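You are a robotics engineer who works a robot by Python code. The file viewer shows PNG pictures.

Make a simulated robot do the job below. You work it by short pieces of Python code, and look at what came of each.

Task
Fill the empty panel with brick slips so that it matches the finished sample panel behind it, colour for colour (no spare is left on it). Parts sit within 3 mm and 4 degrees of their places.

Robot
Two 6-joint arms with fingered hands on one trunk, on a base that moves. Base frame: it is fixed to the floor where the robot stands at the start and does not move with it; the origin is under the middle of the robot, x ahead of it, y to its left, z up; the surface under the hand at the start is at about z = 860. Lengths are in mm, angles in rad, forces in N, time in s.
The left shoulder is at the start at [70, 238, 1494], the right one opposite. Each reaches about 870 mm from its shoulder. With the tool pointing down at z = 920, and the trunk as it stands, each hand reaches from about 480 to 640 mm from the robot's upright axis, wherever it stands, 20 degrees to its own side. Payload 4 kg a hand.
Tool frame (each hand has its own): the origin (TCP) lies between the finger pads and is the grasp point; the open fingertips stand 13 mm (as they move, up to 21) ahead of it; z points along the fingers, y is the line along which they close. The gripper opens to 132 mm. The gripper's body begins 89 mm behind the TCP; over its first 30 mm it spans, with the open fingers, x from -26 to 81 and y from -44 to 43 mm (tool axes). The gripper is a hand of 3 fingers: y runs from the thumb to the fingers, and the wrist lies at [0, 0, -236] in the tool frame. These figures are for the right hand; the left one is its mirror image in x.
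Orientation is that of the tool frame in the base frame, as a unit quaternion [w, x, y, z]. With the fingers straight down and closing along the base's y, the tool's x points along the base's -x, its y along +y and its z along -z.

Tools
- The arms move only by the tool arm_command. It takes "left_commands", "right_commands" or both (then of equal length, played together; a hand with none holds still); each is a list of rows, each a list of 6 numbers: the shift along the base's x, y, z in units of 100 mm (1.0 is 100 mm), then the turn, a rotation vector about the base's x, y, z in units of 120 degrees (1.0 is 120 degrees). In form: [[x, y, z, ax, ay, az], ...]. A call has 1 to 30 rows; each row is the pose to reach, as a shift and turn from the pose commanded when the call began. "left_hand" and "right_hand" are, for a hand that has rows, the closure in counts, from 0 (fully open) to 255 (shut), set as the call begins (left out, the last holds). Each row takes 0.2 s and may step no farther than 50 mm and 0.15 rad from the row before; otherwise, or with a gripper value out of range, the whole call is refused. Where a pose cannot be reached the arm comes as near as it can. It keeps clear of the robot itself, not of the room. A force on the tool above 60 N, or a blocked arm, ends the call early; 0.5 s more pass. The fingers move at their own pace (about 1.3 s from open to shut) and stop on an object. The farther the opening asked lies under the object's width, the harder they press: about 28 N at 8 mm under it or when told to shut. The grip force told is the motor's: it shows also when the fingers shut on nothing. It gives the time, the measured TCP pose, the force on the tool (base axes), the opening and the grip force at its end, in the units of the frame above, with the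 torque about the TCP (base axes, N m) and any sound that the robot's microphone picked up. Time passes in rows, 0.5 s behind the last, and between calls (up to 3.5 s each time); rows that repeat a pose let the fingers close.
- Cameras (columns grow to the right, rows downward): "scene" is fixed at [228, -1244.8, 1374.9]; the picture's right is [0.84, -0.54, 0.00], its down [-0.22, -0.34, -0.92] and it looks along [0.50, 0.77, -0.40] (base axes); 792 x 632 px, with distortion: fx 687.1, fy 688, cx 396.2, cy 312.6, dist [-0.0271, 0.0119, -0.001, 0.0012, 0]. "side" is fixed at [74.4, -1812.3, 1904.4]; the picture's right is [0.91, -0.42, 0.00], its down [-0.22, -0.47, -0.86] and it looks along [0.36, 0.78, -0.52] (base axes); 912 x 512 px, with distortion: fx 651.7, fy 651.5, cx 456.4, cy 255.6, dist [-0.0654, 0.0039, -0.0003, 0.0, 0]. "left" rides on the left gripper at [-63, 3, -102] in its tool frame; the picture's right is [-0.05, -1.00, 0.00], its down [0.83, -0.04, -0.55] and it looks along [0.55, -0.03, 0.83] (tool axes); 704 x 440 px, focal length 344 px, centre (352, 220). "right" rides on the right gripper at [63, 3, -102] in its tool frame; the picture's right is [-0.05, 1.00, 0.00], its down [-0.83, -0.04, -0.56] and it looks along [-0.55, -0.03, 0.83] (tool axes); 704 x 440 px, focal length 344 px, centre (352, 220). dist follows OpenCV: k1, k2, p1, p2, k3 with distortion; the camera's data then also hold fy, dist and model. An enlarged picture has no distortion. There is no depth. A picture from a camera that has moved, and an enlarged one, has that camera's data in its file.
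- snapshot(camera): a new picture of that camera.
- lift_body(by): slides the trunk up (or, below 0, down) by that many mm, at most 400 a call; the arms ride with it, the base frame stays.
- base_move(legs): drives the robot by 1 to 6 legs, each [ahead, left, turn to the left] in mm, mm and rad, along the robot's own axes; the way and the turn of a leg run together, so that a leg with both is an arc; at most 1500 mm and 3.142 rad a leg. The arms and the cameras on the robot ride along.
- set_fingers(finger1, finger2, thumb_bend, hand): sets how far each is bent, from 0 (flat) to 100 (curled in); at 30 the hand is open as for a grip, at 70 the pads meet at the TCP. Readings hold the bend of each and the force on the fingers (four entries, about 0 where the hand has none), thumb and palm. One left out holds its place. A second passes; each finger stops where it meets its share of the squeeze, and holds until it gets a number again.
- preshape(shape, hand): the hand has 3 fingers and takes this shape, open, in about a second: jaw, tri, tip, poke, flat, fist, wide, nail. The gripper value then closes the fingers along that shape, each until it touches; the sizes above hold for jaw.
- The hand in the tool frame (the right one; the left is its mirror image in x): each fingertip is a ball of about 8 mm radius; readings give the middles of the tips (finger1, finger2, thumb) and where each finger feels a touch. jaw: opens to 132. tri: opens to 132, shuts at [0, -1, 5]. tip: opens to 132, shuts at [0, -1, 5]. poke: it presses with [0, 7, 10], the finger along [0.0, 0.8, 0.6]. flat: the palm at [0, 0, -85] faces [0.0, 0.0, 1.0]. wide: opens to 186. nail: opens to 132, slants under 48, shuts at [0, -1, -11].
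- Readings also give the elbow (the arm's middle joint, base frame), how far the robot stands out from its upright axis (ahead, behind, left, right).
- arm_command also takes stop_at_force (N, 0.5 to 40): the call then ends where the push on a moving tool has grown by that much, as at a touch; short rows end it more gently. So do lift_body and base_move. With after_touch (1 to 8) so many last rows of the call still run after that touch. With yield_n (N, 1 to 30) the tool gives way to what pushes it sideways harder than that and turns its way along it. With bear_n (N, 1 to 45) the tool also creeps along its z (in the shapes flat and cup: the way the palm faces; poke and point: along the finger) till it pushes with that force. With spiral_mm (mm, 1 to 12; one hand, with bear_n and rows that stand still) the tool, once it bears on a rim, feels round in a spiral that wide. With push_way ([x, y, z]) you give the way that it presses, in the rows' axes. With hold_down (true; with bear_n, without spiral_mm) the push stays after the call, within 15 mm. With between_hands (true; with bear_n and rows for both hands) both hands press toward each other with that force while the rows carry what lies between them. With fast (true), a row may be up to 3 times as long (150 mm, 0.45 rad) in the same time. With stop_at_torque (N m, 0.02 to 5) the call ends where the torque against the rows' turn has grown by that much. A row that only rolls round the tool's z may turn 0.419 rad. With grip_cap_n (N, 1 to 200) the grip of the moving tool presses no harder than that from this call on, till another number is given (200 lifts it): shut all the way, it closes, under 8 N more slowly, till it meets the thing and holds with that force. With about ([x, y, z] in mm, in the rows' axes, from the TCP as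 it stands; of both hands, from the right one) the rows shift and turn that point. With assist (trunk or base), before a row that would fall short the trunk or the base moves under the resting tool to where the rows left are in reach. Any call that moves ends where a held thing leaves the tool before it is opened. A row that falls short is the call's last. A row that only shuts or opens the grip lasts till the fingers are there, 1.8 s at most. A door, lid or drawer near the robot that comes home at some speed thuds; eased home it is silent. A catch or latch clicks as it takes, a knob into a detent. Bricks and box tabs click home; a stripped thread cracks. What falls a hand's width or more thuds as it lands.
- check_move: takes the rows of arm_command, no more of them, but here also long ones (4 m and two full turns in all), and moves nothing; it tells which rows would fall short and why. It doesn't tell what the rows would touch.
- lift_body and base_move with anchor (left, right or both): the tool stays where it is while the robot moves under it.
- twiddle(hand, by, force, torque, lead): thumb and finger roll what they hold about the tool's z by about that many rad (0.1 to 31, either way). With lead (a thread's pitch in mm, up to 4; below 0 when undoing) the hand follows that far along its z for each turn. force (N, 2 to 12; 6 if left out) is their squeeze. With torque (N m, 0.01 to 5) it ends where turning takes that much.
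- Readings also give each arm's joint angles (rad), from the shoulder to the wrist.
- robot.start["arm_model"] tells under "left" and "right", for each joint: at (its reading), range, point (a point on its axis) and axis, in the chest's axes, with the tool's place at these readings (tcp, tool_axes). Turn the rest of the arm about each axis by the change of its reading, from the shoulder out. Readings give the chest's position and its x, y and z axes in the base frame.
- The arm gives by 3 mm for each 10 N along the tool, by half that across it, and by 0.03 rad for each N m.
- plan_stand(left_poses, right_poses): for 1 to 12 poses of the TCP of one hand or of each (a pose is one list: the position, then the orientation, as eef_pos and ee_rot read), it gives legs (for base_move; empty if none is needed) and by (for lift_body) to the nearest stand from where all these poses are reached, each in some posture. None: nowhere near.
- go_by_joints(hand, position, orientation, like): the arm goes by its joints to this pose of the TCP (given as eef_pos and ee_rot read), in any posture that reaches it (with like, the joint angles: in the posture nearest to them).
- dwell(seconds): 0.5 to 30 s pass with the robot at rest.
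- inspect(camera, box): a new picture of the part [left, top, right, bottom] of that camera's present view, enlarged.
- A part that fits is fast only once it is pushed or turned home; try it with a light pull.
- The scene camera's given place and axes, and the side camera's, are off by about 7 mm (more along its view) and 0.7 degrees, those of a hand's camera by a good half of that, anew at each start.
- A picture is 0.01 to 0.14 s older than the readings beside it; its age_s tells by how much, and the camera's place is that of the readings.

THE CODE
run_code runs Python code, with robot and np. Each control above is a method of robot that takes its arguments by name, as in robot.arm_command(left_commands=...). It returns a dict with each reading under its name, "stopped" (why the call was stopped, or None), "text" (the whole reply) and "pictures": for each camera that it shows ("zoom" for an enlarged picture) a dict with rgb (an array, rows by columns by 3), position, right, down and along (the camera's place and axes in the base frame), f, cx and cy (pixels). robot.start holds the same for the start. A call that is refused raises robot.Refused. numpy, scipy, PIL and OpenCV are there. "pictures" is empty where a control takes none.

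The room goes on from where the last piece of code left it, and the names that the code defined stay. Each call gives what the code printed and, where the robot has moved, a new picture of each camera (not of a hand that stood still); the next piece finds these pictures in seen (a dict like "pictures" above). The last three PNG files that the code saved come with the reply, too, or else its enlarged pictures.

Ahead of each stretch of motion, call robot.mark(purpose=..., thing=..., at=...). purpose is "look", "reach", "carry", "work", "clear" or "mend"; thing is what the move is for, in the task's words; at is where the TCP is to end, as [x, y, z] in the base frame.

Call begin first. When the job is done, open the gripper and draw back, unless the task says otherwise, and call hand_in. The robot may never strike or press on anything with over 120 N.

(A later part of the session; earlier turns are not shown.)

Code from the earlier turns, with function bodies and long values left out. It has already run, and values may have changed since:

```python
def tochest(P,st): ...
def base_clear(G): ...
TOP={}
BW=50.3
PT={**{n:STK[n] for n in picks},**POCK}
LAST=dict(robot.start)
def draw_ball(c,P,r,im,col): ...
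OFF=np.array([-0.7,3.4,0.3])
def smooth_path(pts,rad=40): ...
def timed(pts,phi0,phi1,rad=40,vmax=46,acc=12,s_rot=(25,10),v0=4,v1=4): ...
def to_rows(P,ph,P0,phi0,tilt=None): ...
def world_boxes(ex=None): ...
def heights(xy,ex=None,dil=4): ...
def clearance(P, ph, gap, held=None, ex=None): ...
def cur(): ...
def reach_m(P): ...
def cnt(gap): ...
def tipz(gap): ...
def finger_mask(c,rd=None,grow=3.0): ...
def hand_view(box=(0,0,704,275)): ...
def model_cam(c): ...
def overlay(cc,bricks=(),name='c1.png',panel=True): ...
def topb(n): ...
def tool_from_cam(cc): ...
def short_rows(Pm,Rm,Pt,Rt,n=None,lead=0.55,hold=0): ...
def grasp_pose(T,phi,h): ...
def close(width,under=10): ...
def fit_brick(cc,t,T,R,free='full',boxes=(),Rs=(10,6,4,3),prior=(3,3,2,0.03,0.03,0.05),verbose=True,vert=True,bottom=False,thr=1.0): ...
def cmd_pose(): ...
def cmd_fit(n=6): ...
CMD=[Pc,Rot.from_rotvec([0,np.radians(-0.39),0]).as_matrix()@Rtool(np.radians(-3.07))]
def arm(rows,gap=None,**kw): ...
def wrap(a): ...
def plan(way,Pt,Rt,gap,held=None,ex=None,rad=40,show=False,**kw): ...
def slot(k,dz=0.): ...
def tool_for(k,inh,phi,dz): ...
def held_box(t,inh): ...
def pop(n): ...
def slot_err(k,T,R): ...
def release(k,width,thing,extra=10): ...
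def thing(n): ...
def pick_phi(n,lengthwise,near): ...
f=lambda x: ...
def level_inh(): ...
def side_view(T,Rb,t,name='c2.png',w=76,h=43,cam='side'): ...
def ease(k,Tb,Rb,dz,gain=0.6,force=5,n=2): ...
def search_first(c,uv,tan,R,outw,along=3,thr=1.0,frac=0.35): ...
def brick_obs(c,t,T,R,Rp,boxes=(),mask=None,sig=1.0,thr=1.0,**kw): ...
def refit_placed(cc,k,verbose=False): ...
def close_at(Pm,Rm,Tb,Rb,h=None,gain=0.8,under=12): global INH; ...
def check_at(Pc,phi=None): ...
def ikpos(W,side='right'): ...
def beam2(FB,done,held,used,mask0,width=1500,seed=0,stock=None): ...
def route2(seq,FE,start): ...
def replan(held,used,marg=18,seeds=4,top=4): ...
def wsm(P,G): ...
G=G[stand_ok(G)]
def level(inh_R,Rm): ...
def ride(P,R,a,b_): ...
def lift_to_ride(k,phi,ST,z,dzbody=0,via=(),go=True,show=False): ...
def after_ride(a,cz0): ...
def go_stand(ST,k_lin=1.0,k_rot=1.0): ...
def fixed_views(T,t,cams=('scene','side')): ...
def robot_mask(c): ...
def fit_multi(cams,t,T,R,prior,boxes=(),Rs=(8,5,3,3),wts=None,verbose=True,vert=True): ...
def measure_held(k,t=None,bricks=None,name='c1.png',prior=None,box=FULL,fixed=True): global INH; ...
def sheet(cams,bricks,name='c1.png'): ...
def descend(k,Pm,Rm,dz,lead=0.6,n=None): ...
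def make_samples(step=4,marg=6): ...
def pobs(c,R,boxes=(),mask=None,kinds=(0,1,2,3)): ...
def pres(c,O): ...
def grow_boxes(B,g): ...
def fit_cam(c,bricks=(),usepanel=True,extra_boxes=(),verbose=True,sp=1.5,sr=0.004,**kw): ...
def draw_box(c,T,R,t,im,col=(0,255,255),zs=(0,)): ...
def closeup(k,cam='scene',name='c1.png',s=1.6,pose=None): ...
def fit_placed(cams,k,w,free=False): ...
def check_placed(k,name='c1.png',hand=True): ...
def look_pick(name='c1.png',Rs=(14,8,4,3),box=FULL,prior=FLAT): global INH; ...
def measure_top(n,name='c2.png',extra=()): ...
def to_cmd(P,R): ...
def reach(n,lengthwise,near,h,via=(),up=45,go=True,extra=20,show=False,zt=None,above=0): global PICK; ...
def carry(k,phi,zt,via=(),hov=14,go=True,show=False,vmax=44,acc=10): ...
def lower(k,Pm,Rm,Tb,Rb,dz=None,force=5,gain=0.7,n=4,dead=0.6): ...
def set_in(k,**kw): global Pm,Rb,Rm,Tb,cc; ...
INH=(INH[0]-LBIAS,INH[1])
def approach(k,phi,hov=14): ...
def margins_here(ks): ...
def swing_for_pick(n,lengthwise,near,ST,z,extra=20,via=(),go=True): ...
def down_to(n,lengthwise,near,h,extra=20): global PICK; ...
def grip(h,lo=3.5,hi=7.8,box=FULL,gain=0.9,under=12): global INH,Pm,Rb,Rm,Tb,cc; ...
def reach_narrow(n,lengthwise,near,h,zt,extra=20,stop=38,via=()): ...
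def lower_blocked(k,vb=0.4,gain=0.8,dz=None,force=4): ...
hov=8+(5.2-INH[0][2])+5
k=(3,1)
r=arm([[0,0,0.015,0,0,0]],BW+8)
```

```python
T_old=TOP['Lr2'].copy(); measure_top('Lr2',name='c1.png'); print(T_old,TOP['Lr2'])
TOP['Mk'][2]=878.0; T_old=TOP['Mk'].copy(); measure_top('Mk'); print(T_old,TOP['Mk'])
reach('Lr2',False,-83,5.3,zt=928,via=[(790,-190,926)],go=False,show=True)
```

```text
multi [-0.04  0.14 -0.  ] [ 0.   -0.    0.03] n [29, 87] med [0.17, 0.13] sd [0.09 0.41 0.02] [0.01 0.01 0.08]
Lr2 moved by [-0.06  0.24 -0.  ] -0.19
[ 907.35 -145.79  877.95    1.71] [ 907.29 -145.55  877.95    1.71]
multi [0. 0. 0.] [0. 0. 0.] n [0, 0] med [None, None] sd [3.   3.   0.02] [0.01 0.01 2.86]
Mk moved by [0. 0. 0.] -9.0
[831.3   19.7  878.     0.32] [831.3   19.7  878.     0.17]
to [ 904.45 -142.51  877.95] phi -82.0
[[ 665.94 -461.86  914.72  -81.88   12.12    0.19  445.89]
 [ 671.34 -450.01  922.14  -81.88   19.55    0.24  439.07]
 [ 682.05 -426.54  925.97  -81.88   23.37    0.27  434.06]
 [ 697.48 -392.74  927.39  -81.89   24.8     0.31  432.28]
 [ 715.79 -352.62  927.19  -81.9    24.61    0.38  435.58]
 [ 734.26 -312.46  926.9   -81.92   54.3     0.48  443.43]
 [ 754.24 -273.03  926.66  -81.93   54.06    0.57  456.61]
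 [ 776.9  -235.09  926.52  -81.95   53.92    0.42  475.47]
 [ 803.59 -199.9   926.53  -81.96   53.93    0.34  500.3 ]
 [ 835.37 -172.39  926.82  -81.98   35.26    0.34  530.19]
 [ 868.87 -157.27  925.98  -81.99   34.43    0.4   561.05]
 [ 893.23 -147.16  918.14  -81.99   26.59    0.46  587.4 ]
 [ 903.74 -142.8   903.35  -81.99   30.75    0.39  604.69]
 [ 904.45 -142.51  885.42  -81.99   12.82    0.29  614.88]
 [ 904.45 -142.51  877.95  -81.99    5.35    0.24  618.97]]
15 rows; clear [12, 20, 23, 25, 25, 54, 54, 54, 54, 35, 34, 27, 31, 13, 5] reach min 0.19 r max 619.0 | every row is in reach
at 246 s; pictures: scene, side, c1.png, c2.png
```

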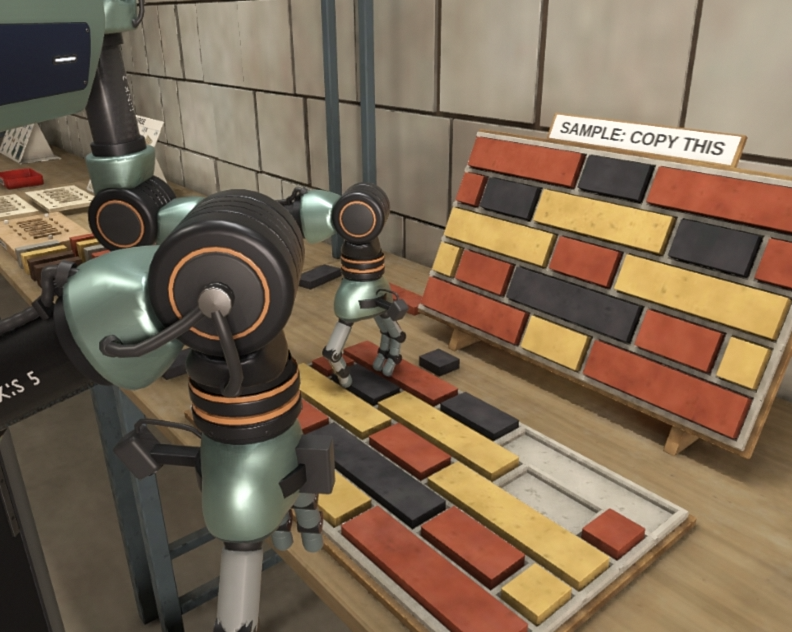

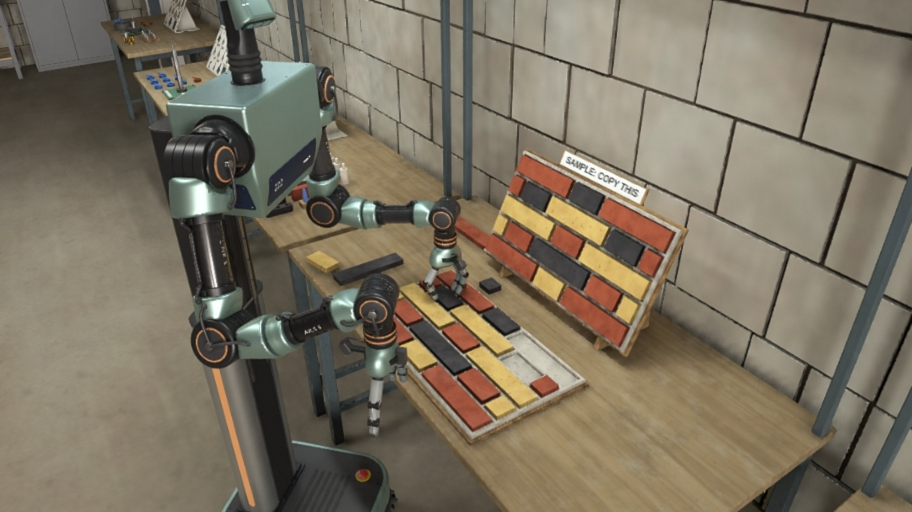

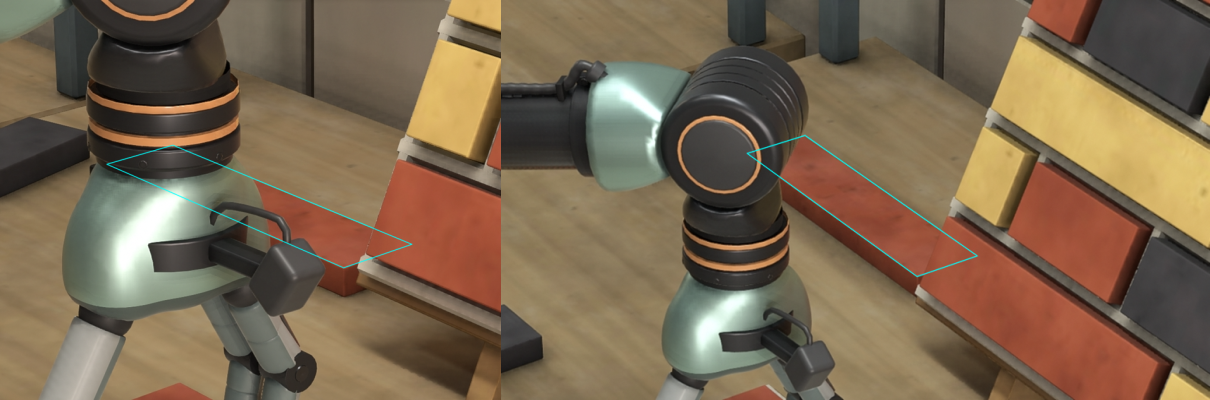

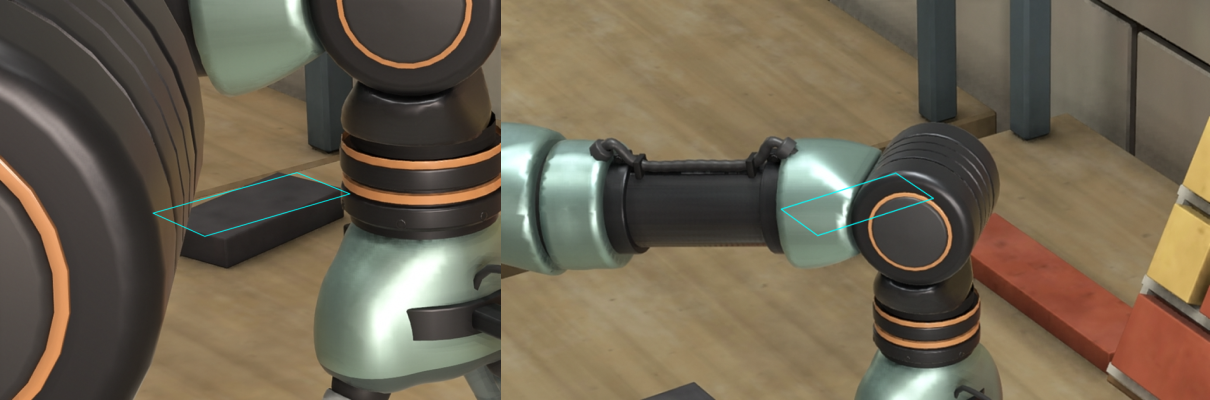

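```python
TOP['Mk']=np.array([831.3,19.9,878.0,np.radians(22)])
r=reach('Lr2',False,-83,5.3,zt=928,via=[(790,-190,926)])
if r is not None and r['stopped'] is None: cc,Pm,Rm,Tb,Rb=look_pick()
```

```text
to [ 904.45 -142.51  877.95] phi -82.0
15 rows; clear [12, 20, 23, 25, 25, 54, 54, 54, 54, 35, 34, 27, 31, 13, 5] reach min 0.19 r max 619.0 | every row is in reach
t 250.1 stop None pos [903.8, -143.4, 878.7] phi -82.05 tilt [-0.55 -0.28] F [-0.4, 0.5, -0.1] T [0.03, 0.02, -0.03] gap 69.8 grip 0.1
   reading-cmd [-0.65 -0.89  0.75] [-0.28  0.55 -0.05]
slip vs model [-4.12  0.13  0.75] n 127 | in tool [ 2.85 -1.61 -0.06] yaw -0.29 depth of the pinch 4.4
at 250 s; pictures: scene, left, side, c1.png
```

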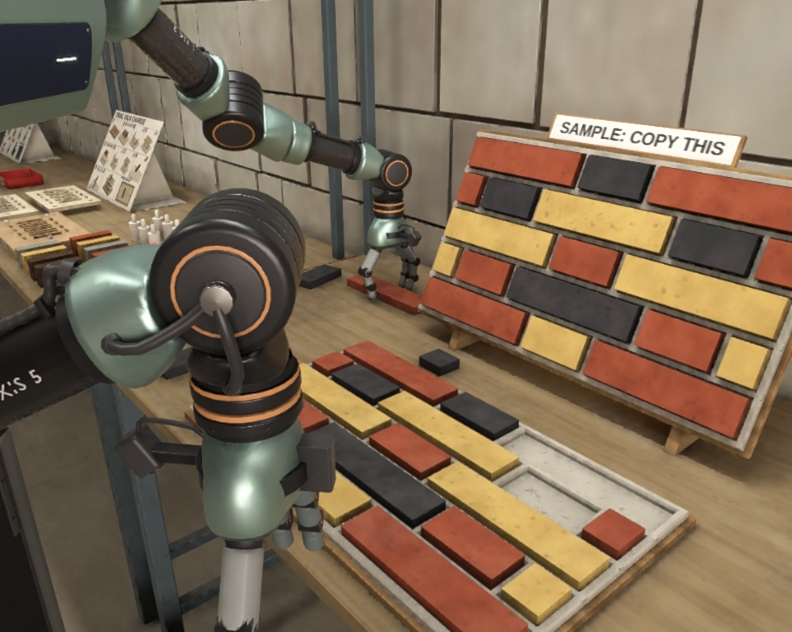

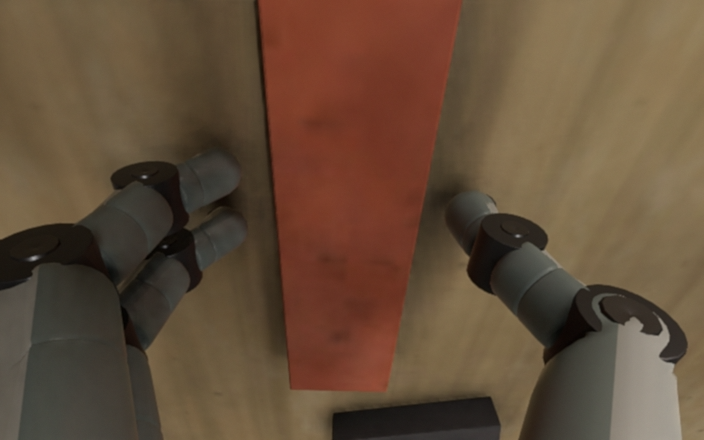

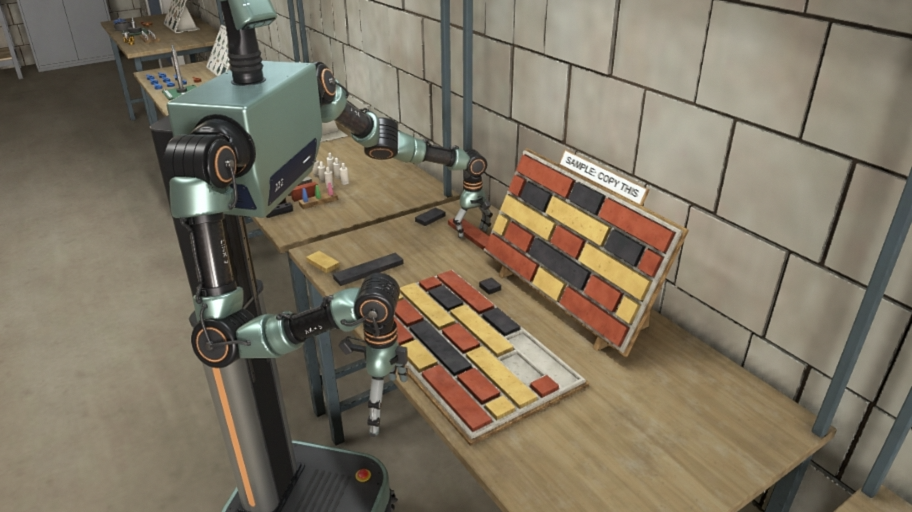

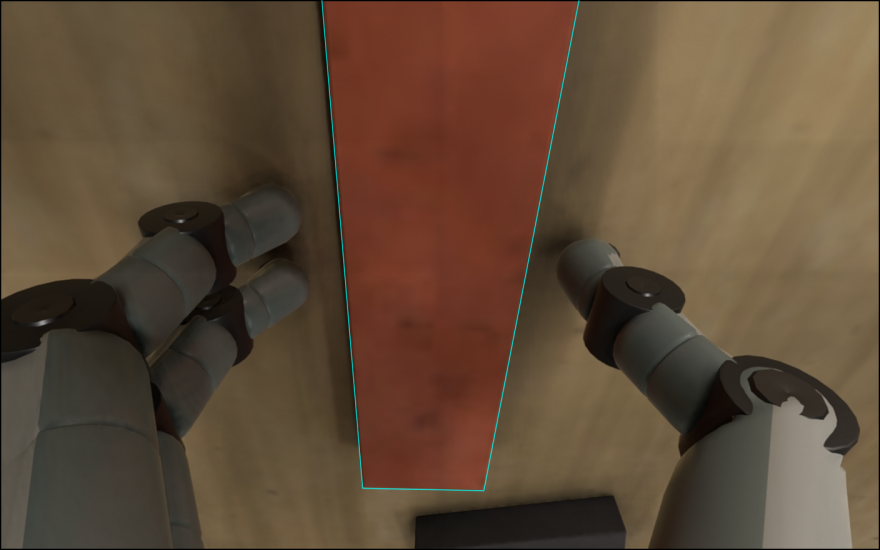

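```python
grip(5.3)
T_old=TOP['Mk'].copy(); measure_top('Mk',name='c1.png'); print(T_old,TOP['Mk'],np.degrees(TOP['Mk'][3]))
here=np.array(LAST['robot x, y, heading'])
FE={('left',k):np.r_[wsm(PT[k]+OFF,G)>22,False] for k in [(4,2),'Mk',(3,3)]}
print(PT['Mk'],PT[(4,2)],PT[(3,3)])
tot,st=route2([('left',(4,2),1),('left','Mk',2),('left',(3,3),3)],FE,here); print(tot,[(int(s[0]),int(s[1]),round(np.degrees(s[2]))) for s in st],base_clear(np.array(st)))
```

```text
close, shift [-1.36  1.22  0.01] 0.0
t 251.2 stop None pos [902.5, -141.6, 878.0] phi -82.05 tilt [-0.55 -0.28] F [-0.4, 0.1, -0.7] T [-0.02, -0.02, 0.02] gap 45.7 grip 27.5
   reading-cmd [-0.58 -0.31  0.04] [-0.28  0.55 -0.05]
[[-11.7, 31.5, 4.4], [12.3, 31.4, 4.7], [-0.1, -30.1, 2.8]] [12.1, 11.3, 0.0, 0.0, 23.7, 0.0]
slip vs model [-4.24  0.81  0.59] n 109 | in tool [ 0.79  0.07 -0.83] yaw -0.24 depth of the pinch 5.1
multi [-0.02 -0.02 -0.  ] [ 0.  0. -0.] n [9, 132] med [0.07, 0.17] sd [0.09 0.12 0.02] [0.01 0.01 0.18]
Mk moved by [-0.51 -1.1  -0.  ] 0.11
[831.3   19.9  878.     0.38] [830.79  18.8  878.     0.39] 22.112928801797956
[831.67  20.3  913.41] [ 775.59 -793.11  889.99] [ 713.87 -801.49  889.99]
543.7900459077737 [(260, -450, -53), (200, -390, -38), (190, -530, -44)] [ 92.32 161.64 182.95]
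at 251 s; pictures: scene, left, side, c2.png, c1.png
```

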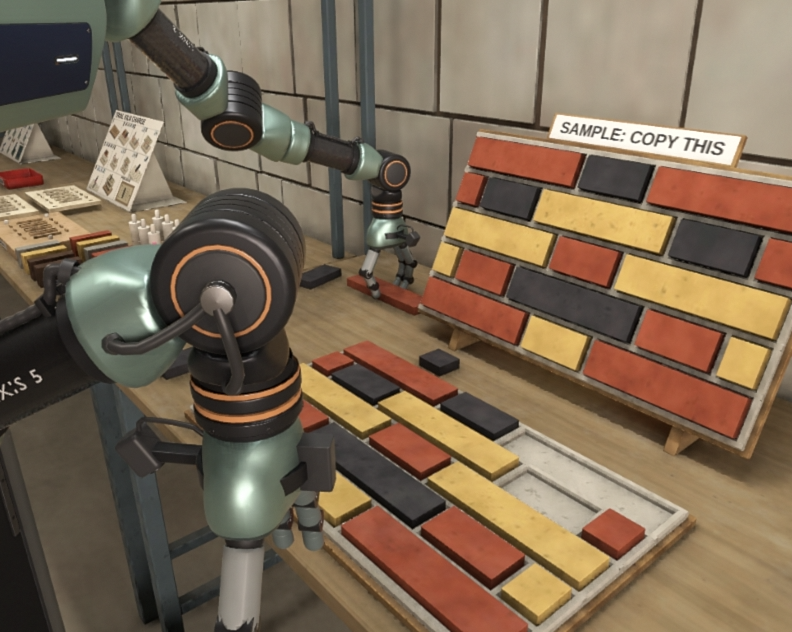

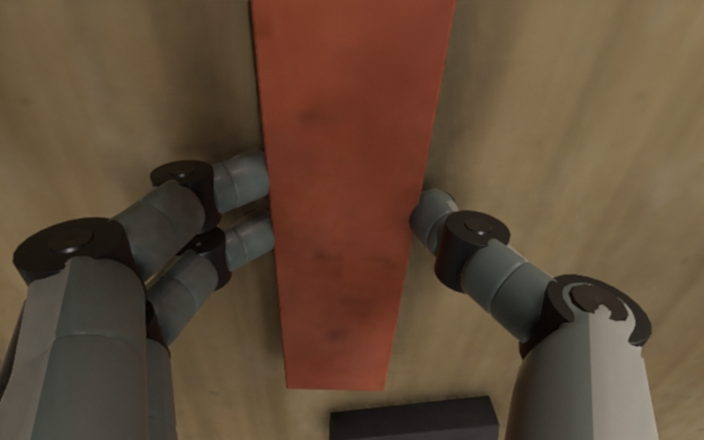

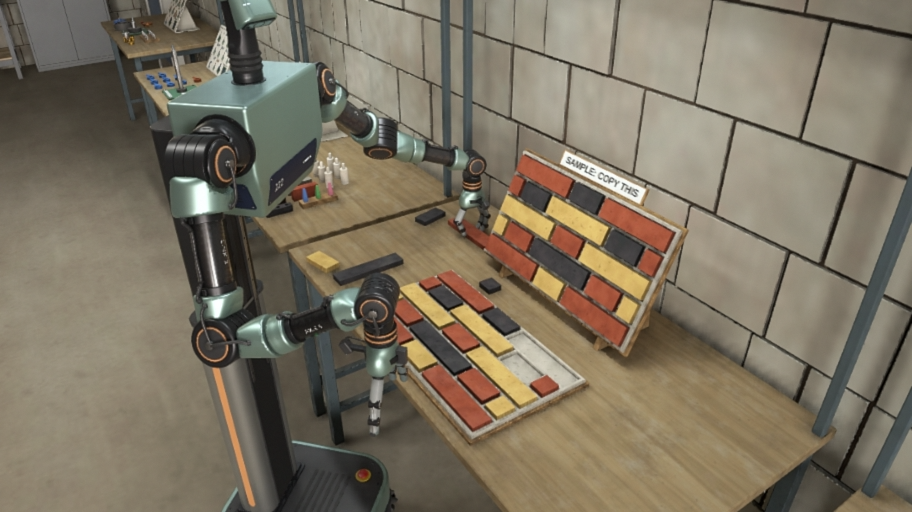

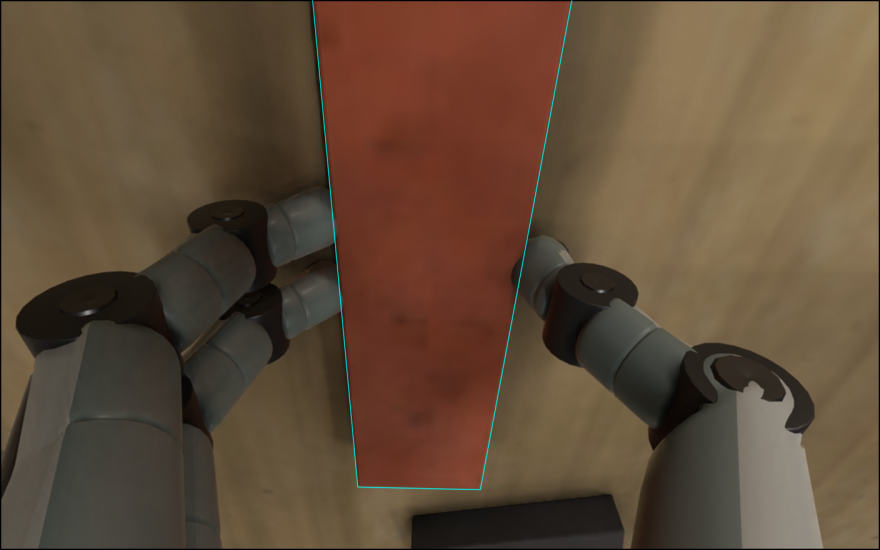

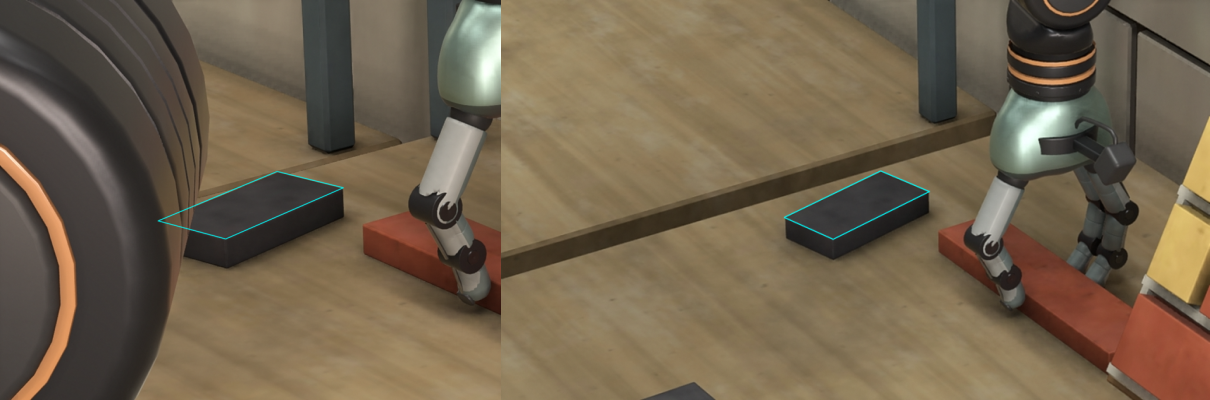

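```python
near=(np.linalg.norm(G[:,:2]-here[:2],axis=1)<200); okb=np.zeros(len(G),bool); okb[near]=base_clear(G[near])>135
FE={('left',k):np.r_[(wsm(PT[k]+OFF,G)>22)&okb,False] for k in [(4,2),'Mk',(3,3)]}; print([v.sum() for v in FE.values()])
tot,st=route2([('left',(4,2),1),('left','Mk',2),('left',(3,3),3)],FE,here); print(tot,[(int(s[0]),int(s[1]),round(np.degrees(s[2]))) for s in st],base_clear(np.array(st)))
ST=st[0]
lift_to_ride((4,2),-82,ST,932,via=[(770,-168,932),(745,-400,932)],go=False,show=True)
```

```text
[529, 301, 739]
416.5079738301654 [(230, -530, -41), (220, -430, -35), (220, -460, -50)] [147.03 151.14 136.66]
to [ 760.42 -645.02  932.  ] -79.5
[[ 903.08 -141.29  884.67  -81.99    7.2     0.29  614.38]
 [ 903.03 -141.3   900.88  -81.99   23.42    0.38  605.65]
 [ 896.24 -142.66  917.    -81.99   39.54    0.47  591.38]
 [ 876.82 -146.56  927.51  -81.96   50.05    0.39  569.01]
 [ 845.67 -152.81  931.82  -81.87   54.35    0.3   539.72]
 [ 815.11 -162.38  932.    -81.76   54.53    0.24  512.82]
 [ 791.24 -182.67  932.    -81.64   54.53    0.23  489.92]
 [ 772.49 -216.43  932.    -81.46   34.53    0.31  470.29]
 [ 761.27 -257.78  932.    -81.26   34.53    0.48  458.7 ]
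 [ 755.87 -300.34  932.    -81.04   24.88    0.5   455.48]
 [ 752.68 -343.14  932.    -80.81   24.88    0.4   458.  ]
 [ 750.9  -386.02  932.    -80.58   24.88    0.33  465.57]
 [ 750.38 -428.93  932.    -80.35   24.88    0.29  477.81]
 [ 750.95 -471.84  932.    -80.13   24.79    0.28  494.26]
 [ 752.5  -514.73  932.    -79.93   24.79    0.21  514.43]
 [ 754.9  -557.38  932.    -79.76   24.79    0.13  537.7 ]
 [ 757.18 -593.53  932.    -79.63   24.79    0.1   559.38]
 [ 758.86 -620.19  932.    -79.55   24.79    0.09  576.3 ]
 [ 759.94 -637.35  932.    -79.51   24.79    0.09  587.58]
 [ 760.42 -645.02  932.    -79.49   24.79    0.09  592.71]]
20 rows; clear [7, 23, 40, 50, 54, 55, 55, 35, 35, 25, 25, 25, 25, 25, 25, 25, 25, 25, 25, 25] reach min 0.09 r max 614.0 | every row is in reach
at 251 s; pictures: scene, side
```

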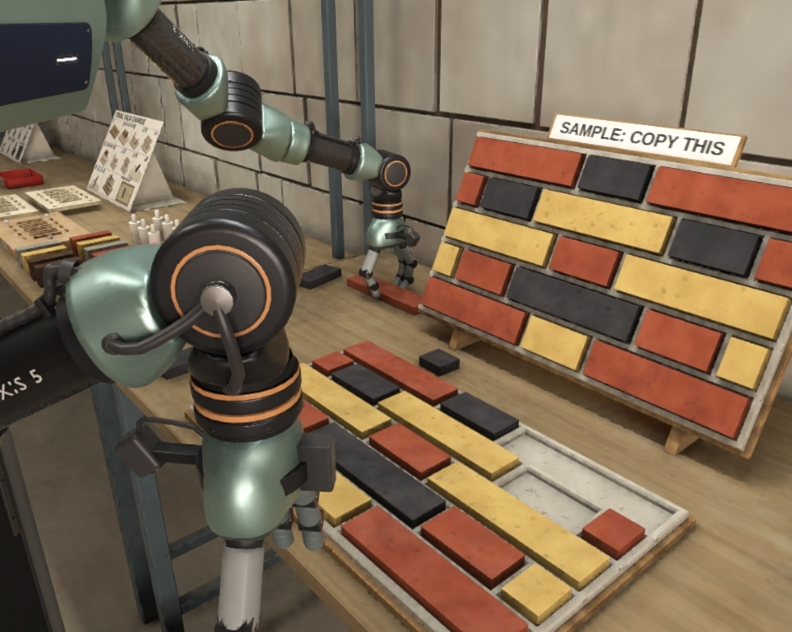

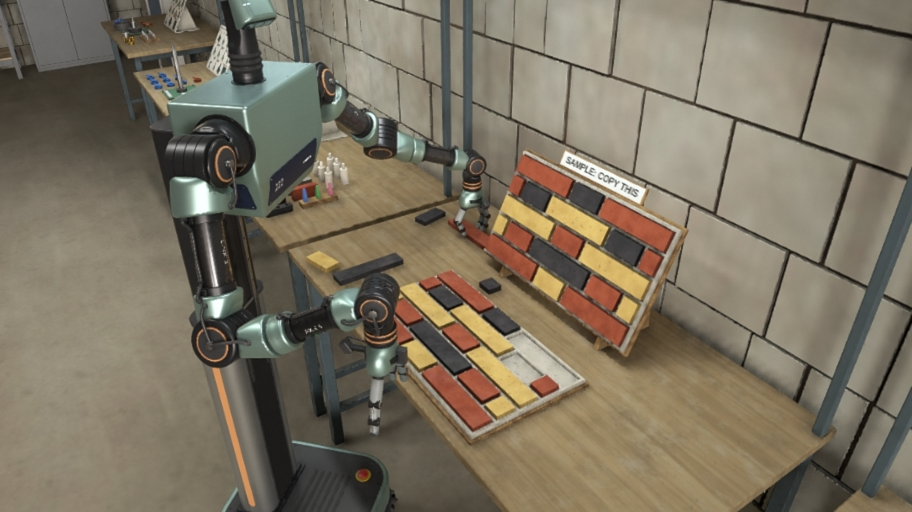

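```python
STS=st
r=lift_to_ride((4,2),-82,ST,932,via=[(765,-168,932),(745,-400,932)])
if r is not None and r['stopped'] is None:
    r=go_stand(ST,k_lin=1.01,k_rot=1.0); margins_here([(4,2)])
    if r['stopped'] is None:
        r=approach((4,2),-82,15)
        if r is not None: cc,Pm,Rm,Tb,Rb=measure_held((4,2))
```

```text
to [ 760.42 -645.02  932.  ] -79.5
20 rows; clear [7, 24, 40, 50, 54, 55, 55, 35, 35, 25, 25, 25, 25, 25, 25, 25, 25, 25, 25, 25] reach min 0.09 r max 614.0 | every row is in reach
t 255.7 stop None pos [760.4, -649.0, 932.4] phi -79.45 tilt [-0.87 -0.32] F [0.2, 0.7, -3.0] T [0.03, 0.01, 0.0] gap 44.6 grip 22.8
   reading-cmd [-0.02 -3.98  0.4 ] [-0.22  0.39  0.04]
[11.3, 10.4, 0.0, 0.0, 21.5, 0.0]
stand 228.7 -531.7 -41.02 stop None
asked [  27.47 -116.35   -3.01] got [  25.9  -116.9    -3.04]
t 257.5 stop None pos [772.8, -794.5, 931.6] phi -82.46 tilt [-0.95 -0.39] F [0.7, 0.3, -4.3] T [0.0, 0.03, -0.02] gap 44.6 grip 23.0
cmd [ 773.33 -792.44  931.25] (rode) [ 773.34 -791.13  932.  ] reading-cmd [-0.53 -2.06  0.35] [-0.31  0.47  0.07]
{'(4, 2)': 22}
approach [ -1.02   2.84 -26.08]
t 258.9 stop None pos [771.0, -789.4, 907.3] phi -82.45 tilt [-0.94 -0.55] F [-0.4, 0.9, -3.6] T [-0.01, 0.02, 0.02] gap 45.1 grip 23.1
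   reading-cmd [-1.31  0.19  2.13] [-0.47  0.46  0.05]
cam [-0.26 -1.88 -1.24] [-0.03 -0.34 -0.02] n [18, 18, 41, 25] [4, 44, 7, 15, 9, 16, 14] med [0.17320508075688773, 0.17320508075688773, 0.2449489742783178, 0.17320508075688773] sd [0.36 0.22 0.15]
hand cam only [ 6.48 -2.31 16.45] [-0.67  1.6   0.14]
fixed only    [ 1.78 -1.37 15.79] [-0.45  0.41 -0.14]
multi [-0.23  4.35 -0.21] [-1.22 -0.36 -0.3 ] n [87, 149, 149] med [0.62, 0.18, 0.33] sd [0.04 0.06 0.04] [0.03 0.1  0.04]
in hand [-0.31  0.45 -0.72] | OFF THE POCKET (u,v,z) [ 2.13 -1.95 16.24] deg [-0.47  0.35 -0.17]
   camera-cmd [ 0.45 -2.25  0.64] [-0.37  0.14 -0.06]
at 259 s; pictures: scene, right, left, side, c1.png
```

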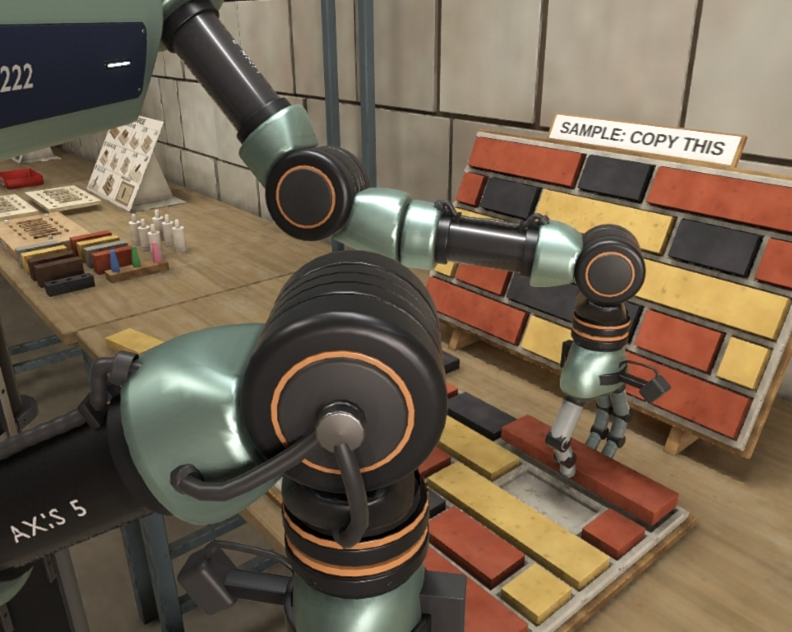

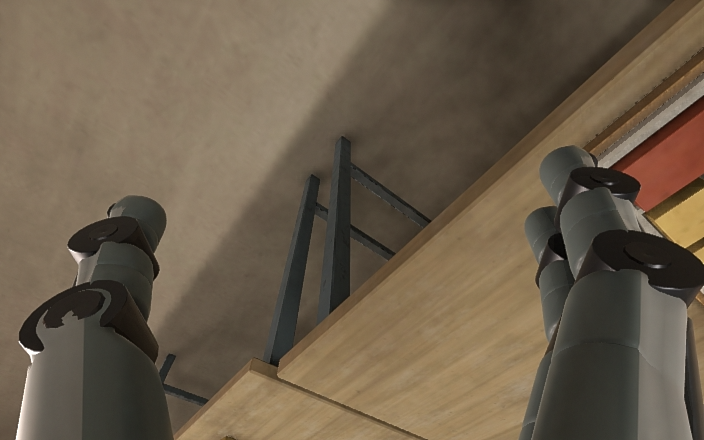

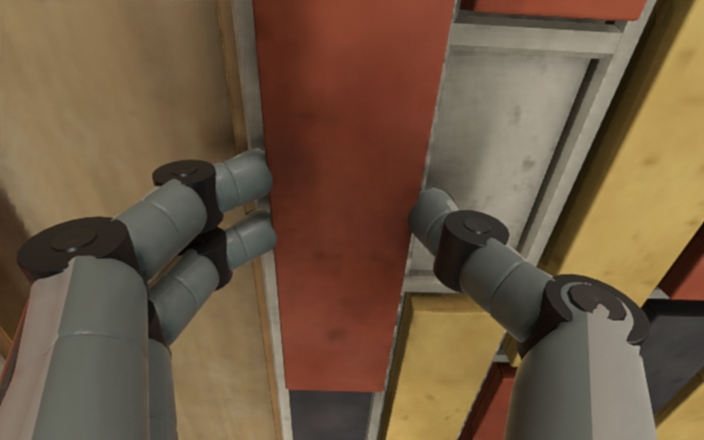

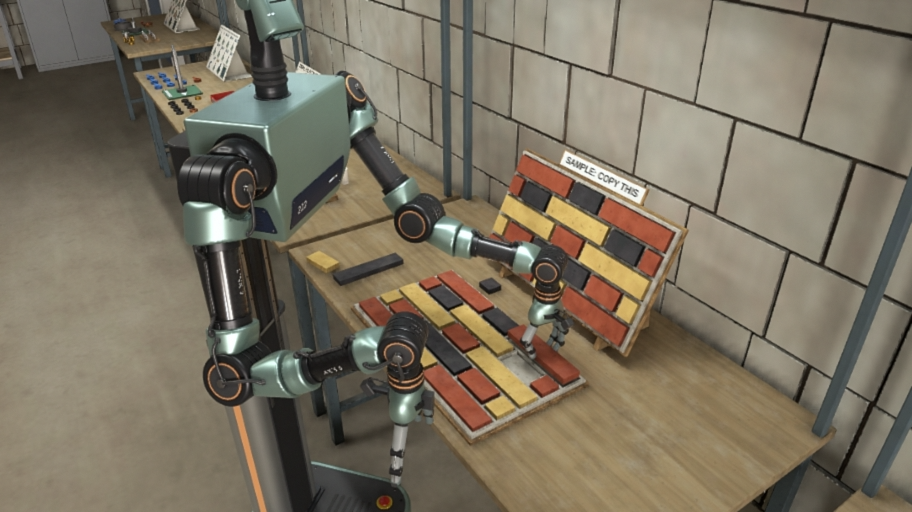

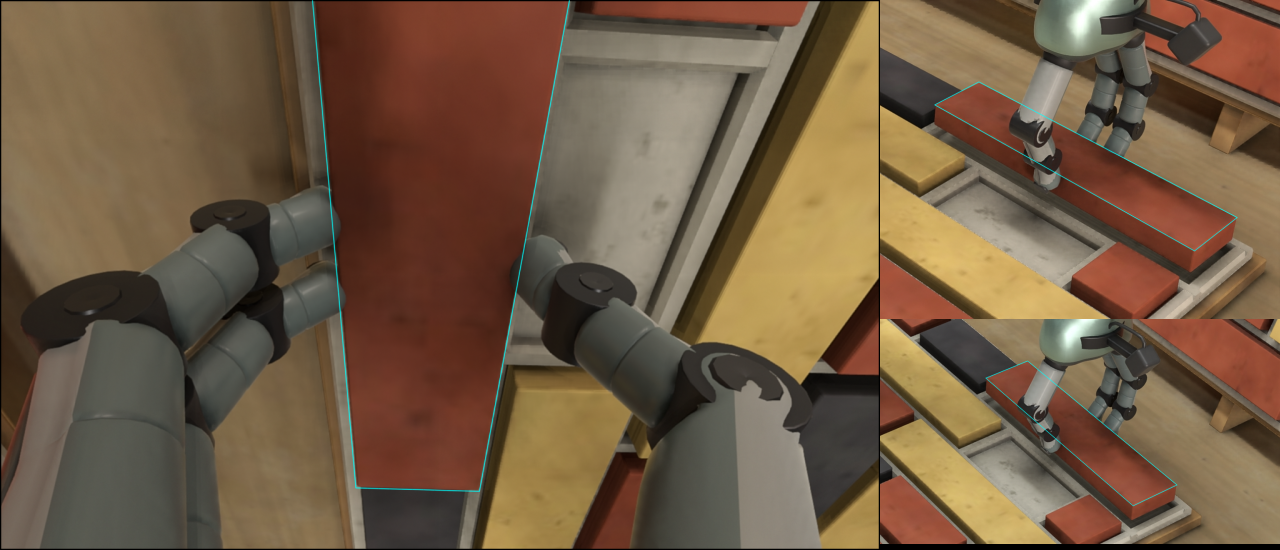

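```python
Tb=Tb+slot((4,2))[1]@np.array([-0.15,0.2,-0.2])
ok=set_in((4,2),n=5,gain=0.8,dz=3.8)
```

```text
lower [  1.17   1.76 -12.24] [0. 0. 0.] to dz 3.8
t 260.2 stop None pos [773.2, -787.8, 895.7] phi -82.46 tilt [-0.7  -0.45] F [0.9, -0.5, -0.2] T [-0.02, -0.07, -0.02] gap 45.1 grip 23.0
   reading-cmd [-0.28  0.03  2.77] [-0.37  0.22  0.05]
[13.2, 10.7, 0.0, 0.1, 21.3, 0.0]
cam [-0.31 -1.75 -0.59] [ 0.12 -0.44  0.06] n [19, 17, 40, 31] [1, 30, 2, 15, 8, 10] med [0.1, 0.2449489742783178, 0.22360679774997896, 0.7615773105863908] sd [0.32 0.18 0.15]
hand cam only [-0.14 -0.02  3.85] [-0.21  0.26 -0.23]
fixed only    [0.5 1.1 3.4] [-0.42  0.46 -0.13]
multi [ 0.28 -1.33  0.43] [0.11 0.29 0.05] n [102, 142, 134] med [0.51, 0.22, 0.45] sd [0.04 0.06 0.05] [0.03 0.11 0.03]
in hand [-0.44  0.32 -0.81] | OFF THE POCKET (u,v,z) [1.21 0.08 4.28] deg [-0.48  0.41 -0.18]
   camera-cmd [ 1.28 -2.68  0.83] [-0.32 -0.15 -0.09]
t 262.4 stop None pos [774.2, -787.6, 894.0] phi -82.46 tilt [-0.95 -0.39] F [0.2, 0.9, -0.1] T [0.04, 0.0, 0.01] gap 60.3 grip 0.1
   reading-cmd [0.72 0.23 1.07] [-0.31  0.47  0.05]
[[-11.8, 38.5, 4.9], [11.2, 38.5, 4.4], [0.3, -38.5, 3.9]] [0.1, 0.0, 0.0, 0.0, 0.1, 0.0]
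cam [-0.23 -2.08 -0.73] [ 0.17 -0.67 -0.14] n [13, 12, 32, 38] [1, 35, 2, 13, 2, 21] med [0.1, 0.36055512754639896, 0.34641016151377546, 0.2645751311064591] sd [0.26 0.22 0.15]
PLACED (4, 2) flat fit [ 0.18 -1.54] -0.06 [(128, 0.66), (101, 0.14), (109, 0.24)] | free fit [ 0.1  -1.56  0.4 ] [ 0.16 -0.03 -0.09]
at 262 s; pictures: scene, left, side, c1.png
```

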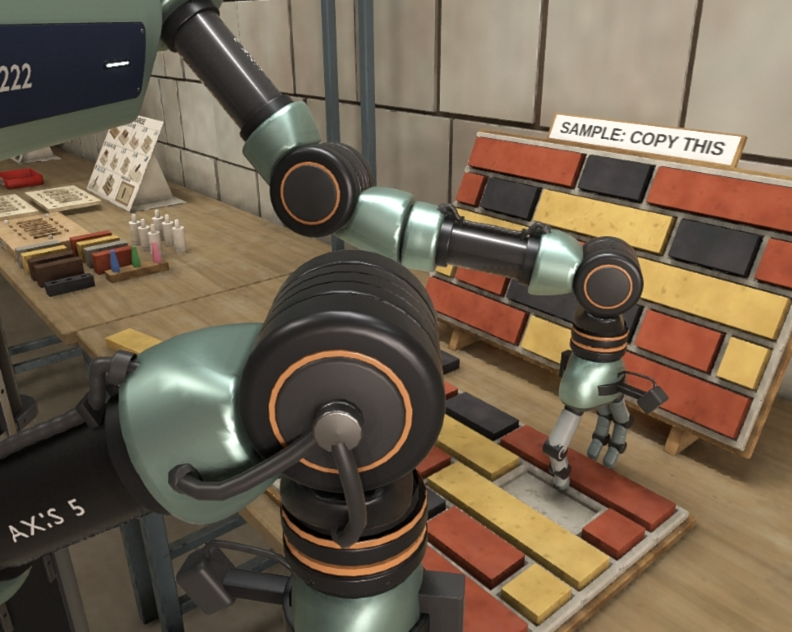

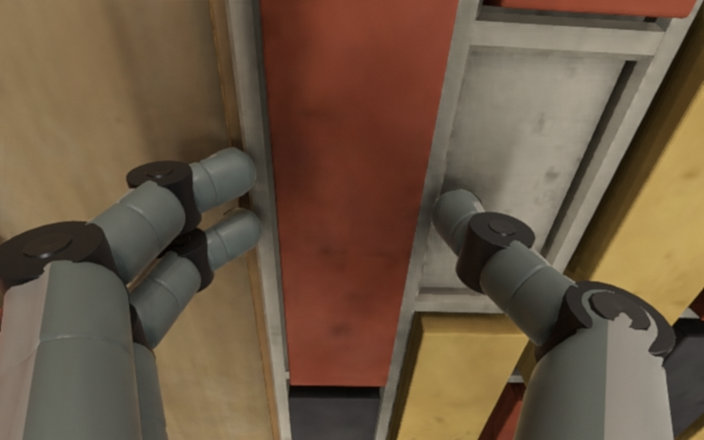

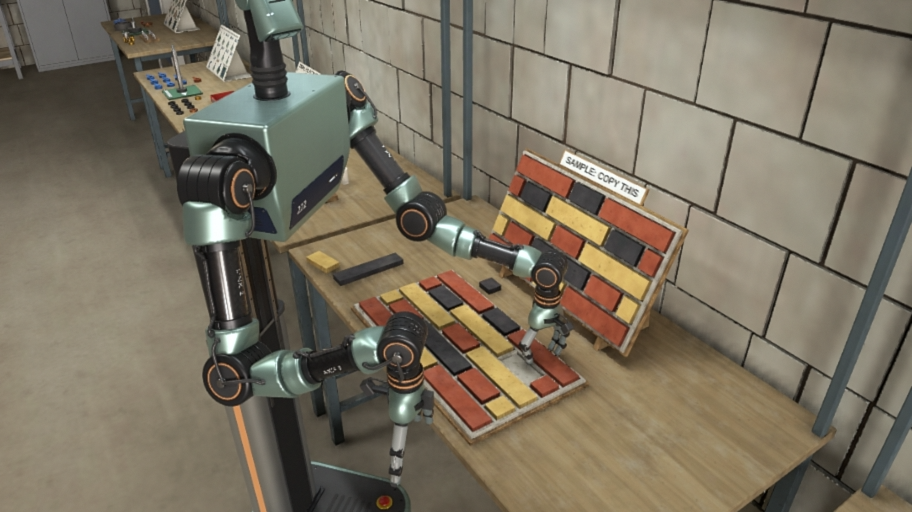

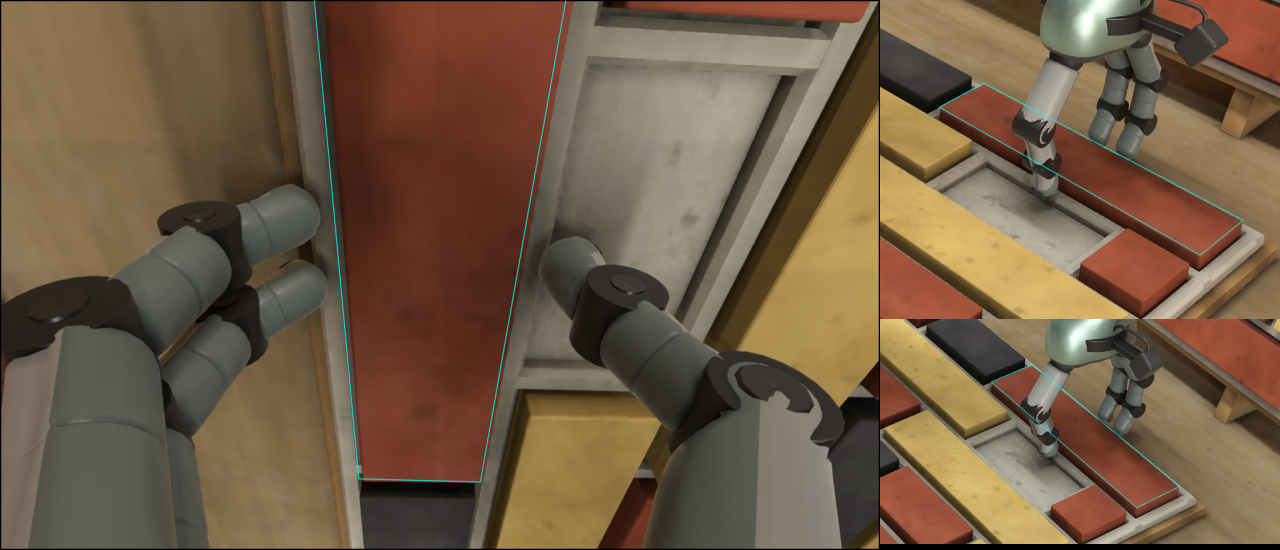

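```python
closeup((4,2),'scene','c1.png',1.5)
ST=STS[1]; here=np.array(LAST['robot x, y, heading']); z=926
Pt,Rt=grasp_pose(TOP['Mk'],pick_phi('Mk',False,-158),5); Pf=to_cmd(Pt,Rt); Pt=Pf.copy(); Pt[2]=z; Pt,Rt=ride(Pt,Rt,ST,here)
via=[(755,-330,z),(810,-195,z)]
rows,ok=plan([np.r_[CMD[0][:2],z]]+[np.array(v,float) for v in via],Pt,Rt,70,rad=[((z-CMD[0][2])*0.7,110)]+[150]*len(via),v0=5,v1=4,s_rot=(22,0),show=True)
print(int(wsm(Pf*[1,1,0]+[0,0,880],ST)[0]), ikpos(tochest(np.array([Pf])+[0,0,236],(*ST,LAST['chest position'][2])),'left'))
```

```text
[[ 773.48 -787.74  903.72  -82.5    11.12    0.1   605.35]
 [ 773.04 -776.92  915.11  -82.83   22.51    0.09  592.22]
 [ 771.99 -750.93  921.9   -84.7    29.3     0.1   571.67]
 [ 770.44 -712.44  925.31  -87.99   22.72    0.12  545.81]
 [ 768.6  -667.05  926.    -92.65   23.41    0.19  519.25]
 [ 766.77 -621.62  926.    -98.03   23.41    0.29  495.82]
 [ 764.94 -576.19  926.   -103.98   23.65    0.3   475.6 ]
 [ 763.1  -530.75  926.   -110.36   23.75    0.34  459.01]
 [ 761.27 -485.32  926.   -117.02   23.75    0.41  446.45]
 [ 760.03 -439.87  926.   -123.81   23.75    0.53  438.7 ]
 [ 760.56 -394.4   926.   -130.58   23.75    0.42  436.89]
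 [ 763.55 -349.04  926.   -137.2    33.4     0.19  441.61]
 [ 770.29 -304.1   926.   -143.52   53.4     0.03  453.55]
 [ 783.3  -260.6   926.   -149.38   53.4    -0.05  473.75]
 [ 804.84 -220.64  926.   -154.64   53.4    -0.04  502.23]
 [ 832.19 -186.55  926.   -159.     53.4     0.01  534.99]
 [ 856.34 -163.7   926.   -161.78   53.4     0.08  562.12]
 [ 873.17 -150.25  926.   -163.3    53.4     0.12  580.35]
 [ 881.09 -144.45  926.   -163.91   53.4     0.15  588.78]]
19 rows; clear [11, 23, 29, 23, 23, 23, 24, 24, 24, 24, 24, 33, 53, 53, 53, 53, 53, 53, 53] reach min -0.05 r max 605.0 | left hand would fall short: row 14, 15, 16, 17, 18 (row 14: the arm can't take that pose from this posture; short by 40.0 mm and 0.087 rad; another posture of the arm reaches the last pose; with assist the robot looks for a place from which the rows are in reach)
24 {'q1': array([-0.16]), 'q2': array([1.]), 'q4': array([0.75]), 'q6': array([1.04]), 'el': array([[  68.02,  506.73, -175.78]]), 'm': array([0.3]), 'r': array([614.1])}
at 262 s; pictures: scene, side, c1.png
```

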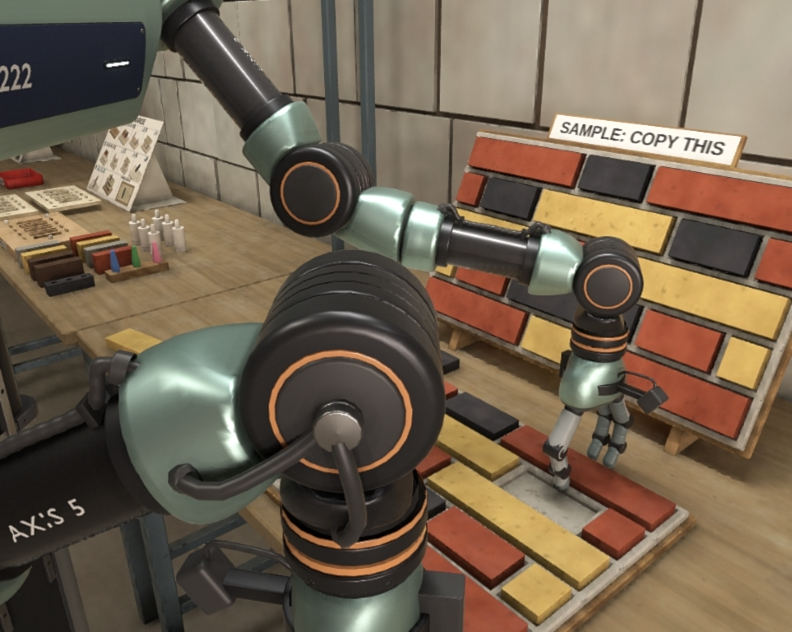

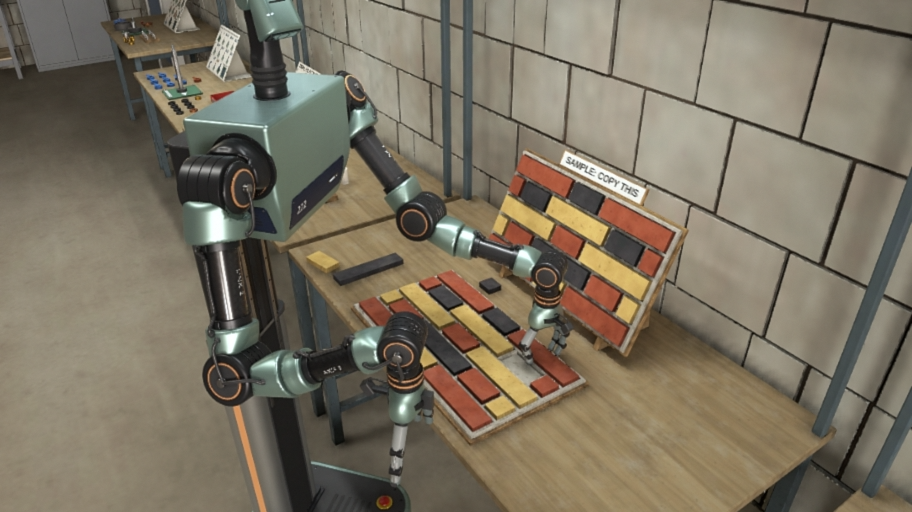

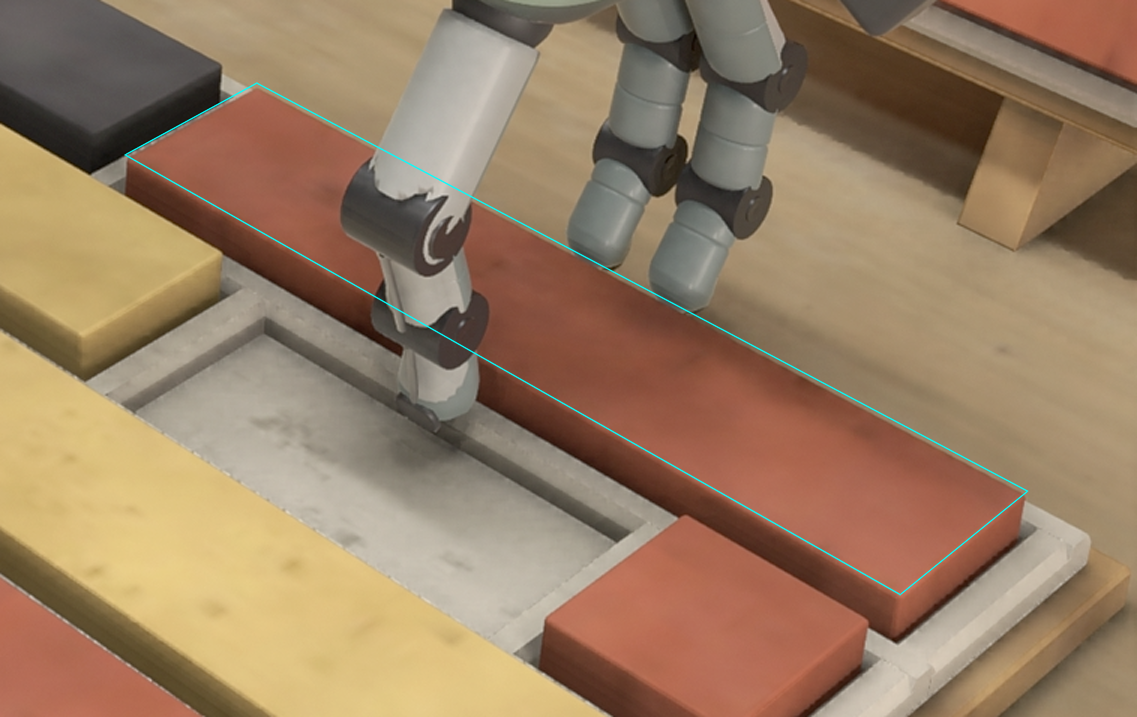

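```python
cz=LAST['chest position'][2]
pp=np.array([[745,-320,924],[760,-260,924],[780,-200,922],[800,-140,920],[815,-80,918],[825,-20,914],[828,22,905],[828,22,879]],float)
for S in ([220,-430,-35],[210,-410,-37],[205,-405,-38],[215,-405,-39],[225,-420,-38]):
    S=np.array([S[0],S[1],np.radians(S[2])]); m=ikpos(tochest(pp+[0,0,236],(*S,cz)),'left'); print(S[:2],np.degrees(S[2]),m['m'].round(2),m['r'].max().round(0),base_clear(S[None]))
```

```text
[ 220. -430.] -35.0 [0.43 0.58 0.35 0.23 0.17 0.18 0.22 0.31] 613.0 [151.14]
[ 210. -410.] -37.0 [0.43 0.59 0.36 0.23 0.17 0.17 0.21 0.3 ] 610.0 [155.73]
[ 205. -405.] -38.0 [0.44 0.57 0.34 0.21 0.16 0.16 0.2  0.3 ] 611.0 [158.71]
[ 215. -405.] -39.0 [0.46 0.51 0.28 0.15 0.1  0.11 0.16 0.26] 604.0 [147.52]
[ 225. -420.] -38.0 [0.48 0.47 0.24 0.13 0.09 0.1  0.16 0.26] 604.0 [140.93]
at 262 s; pictures: none, as the robot has not moved
```

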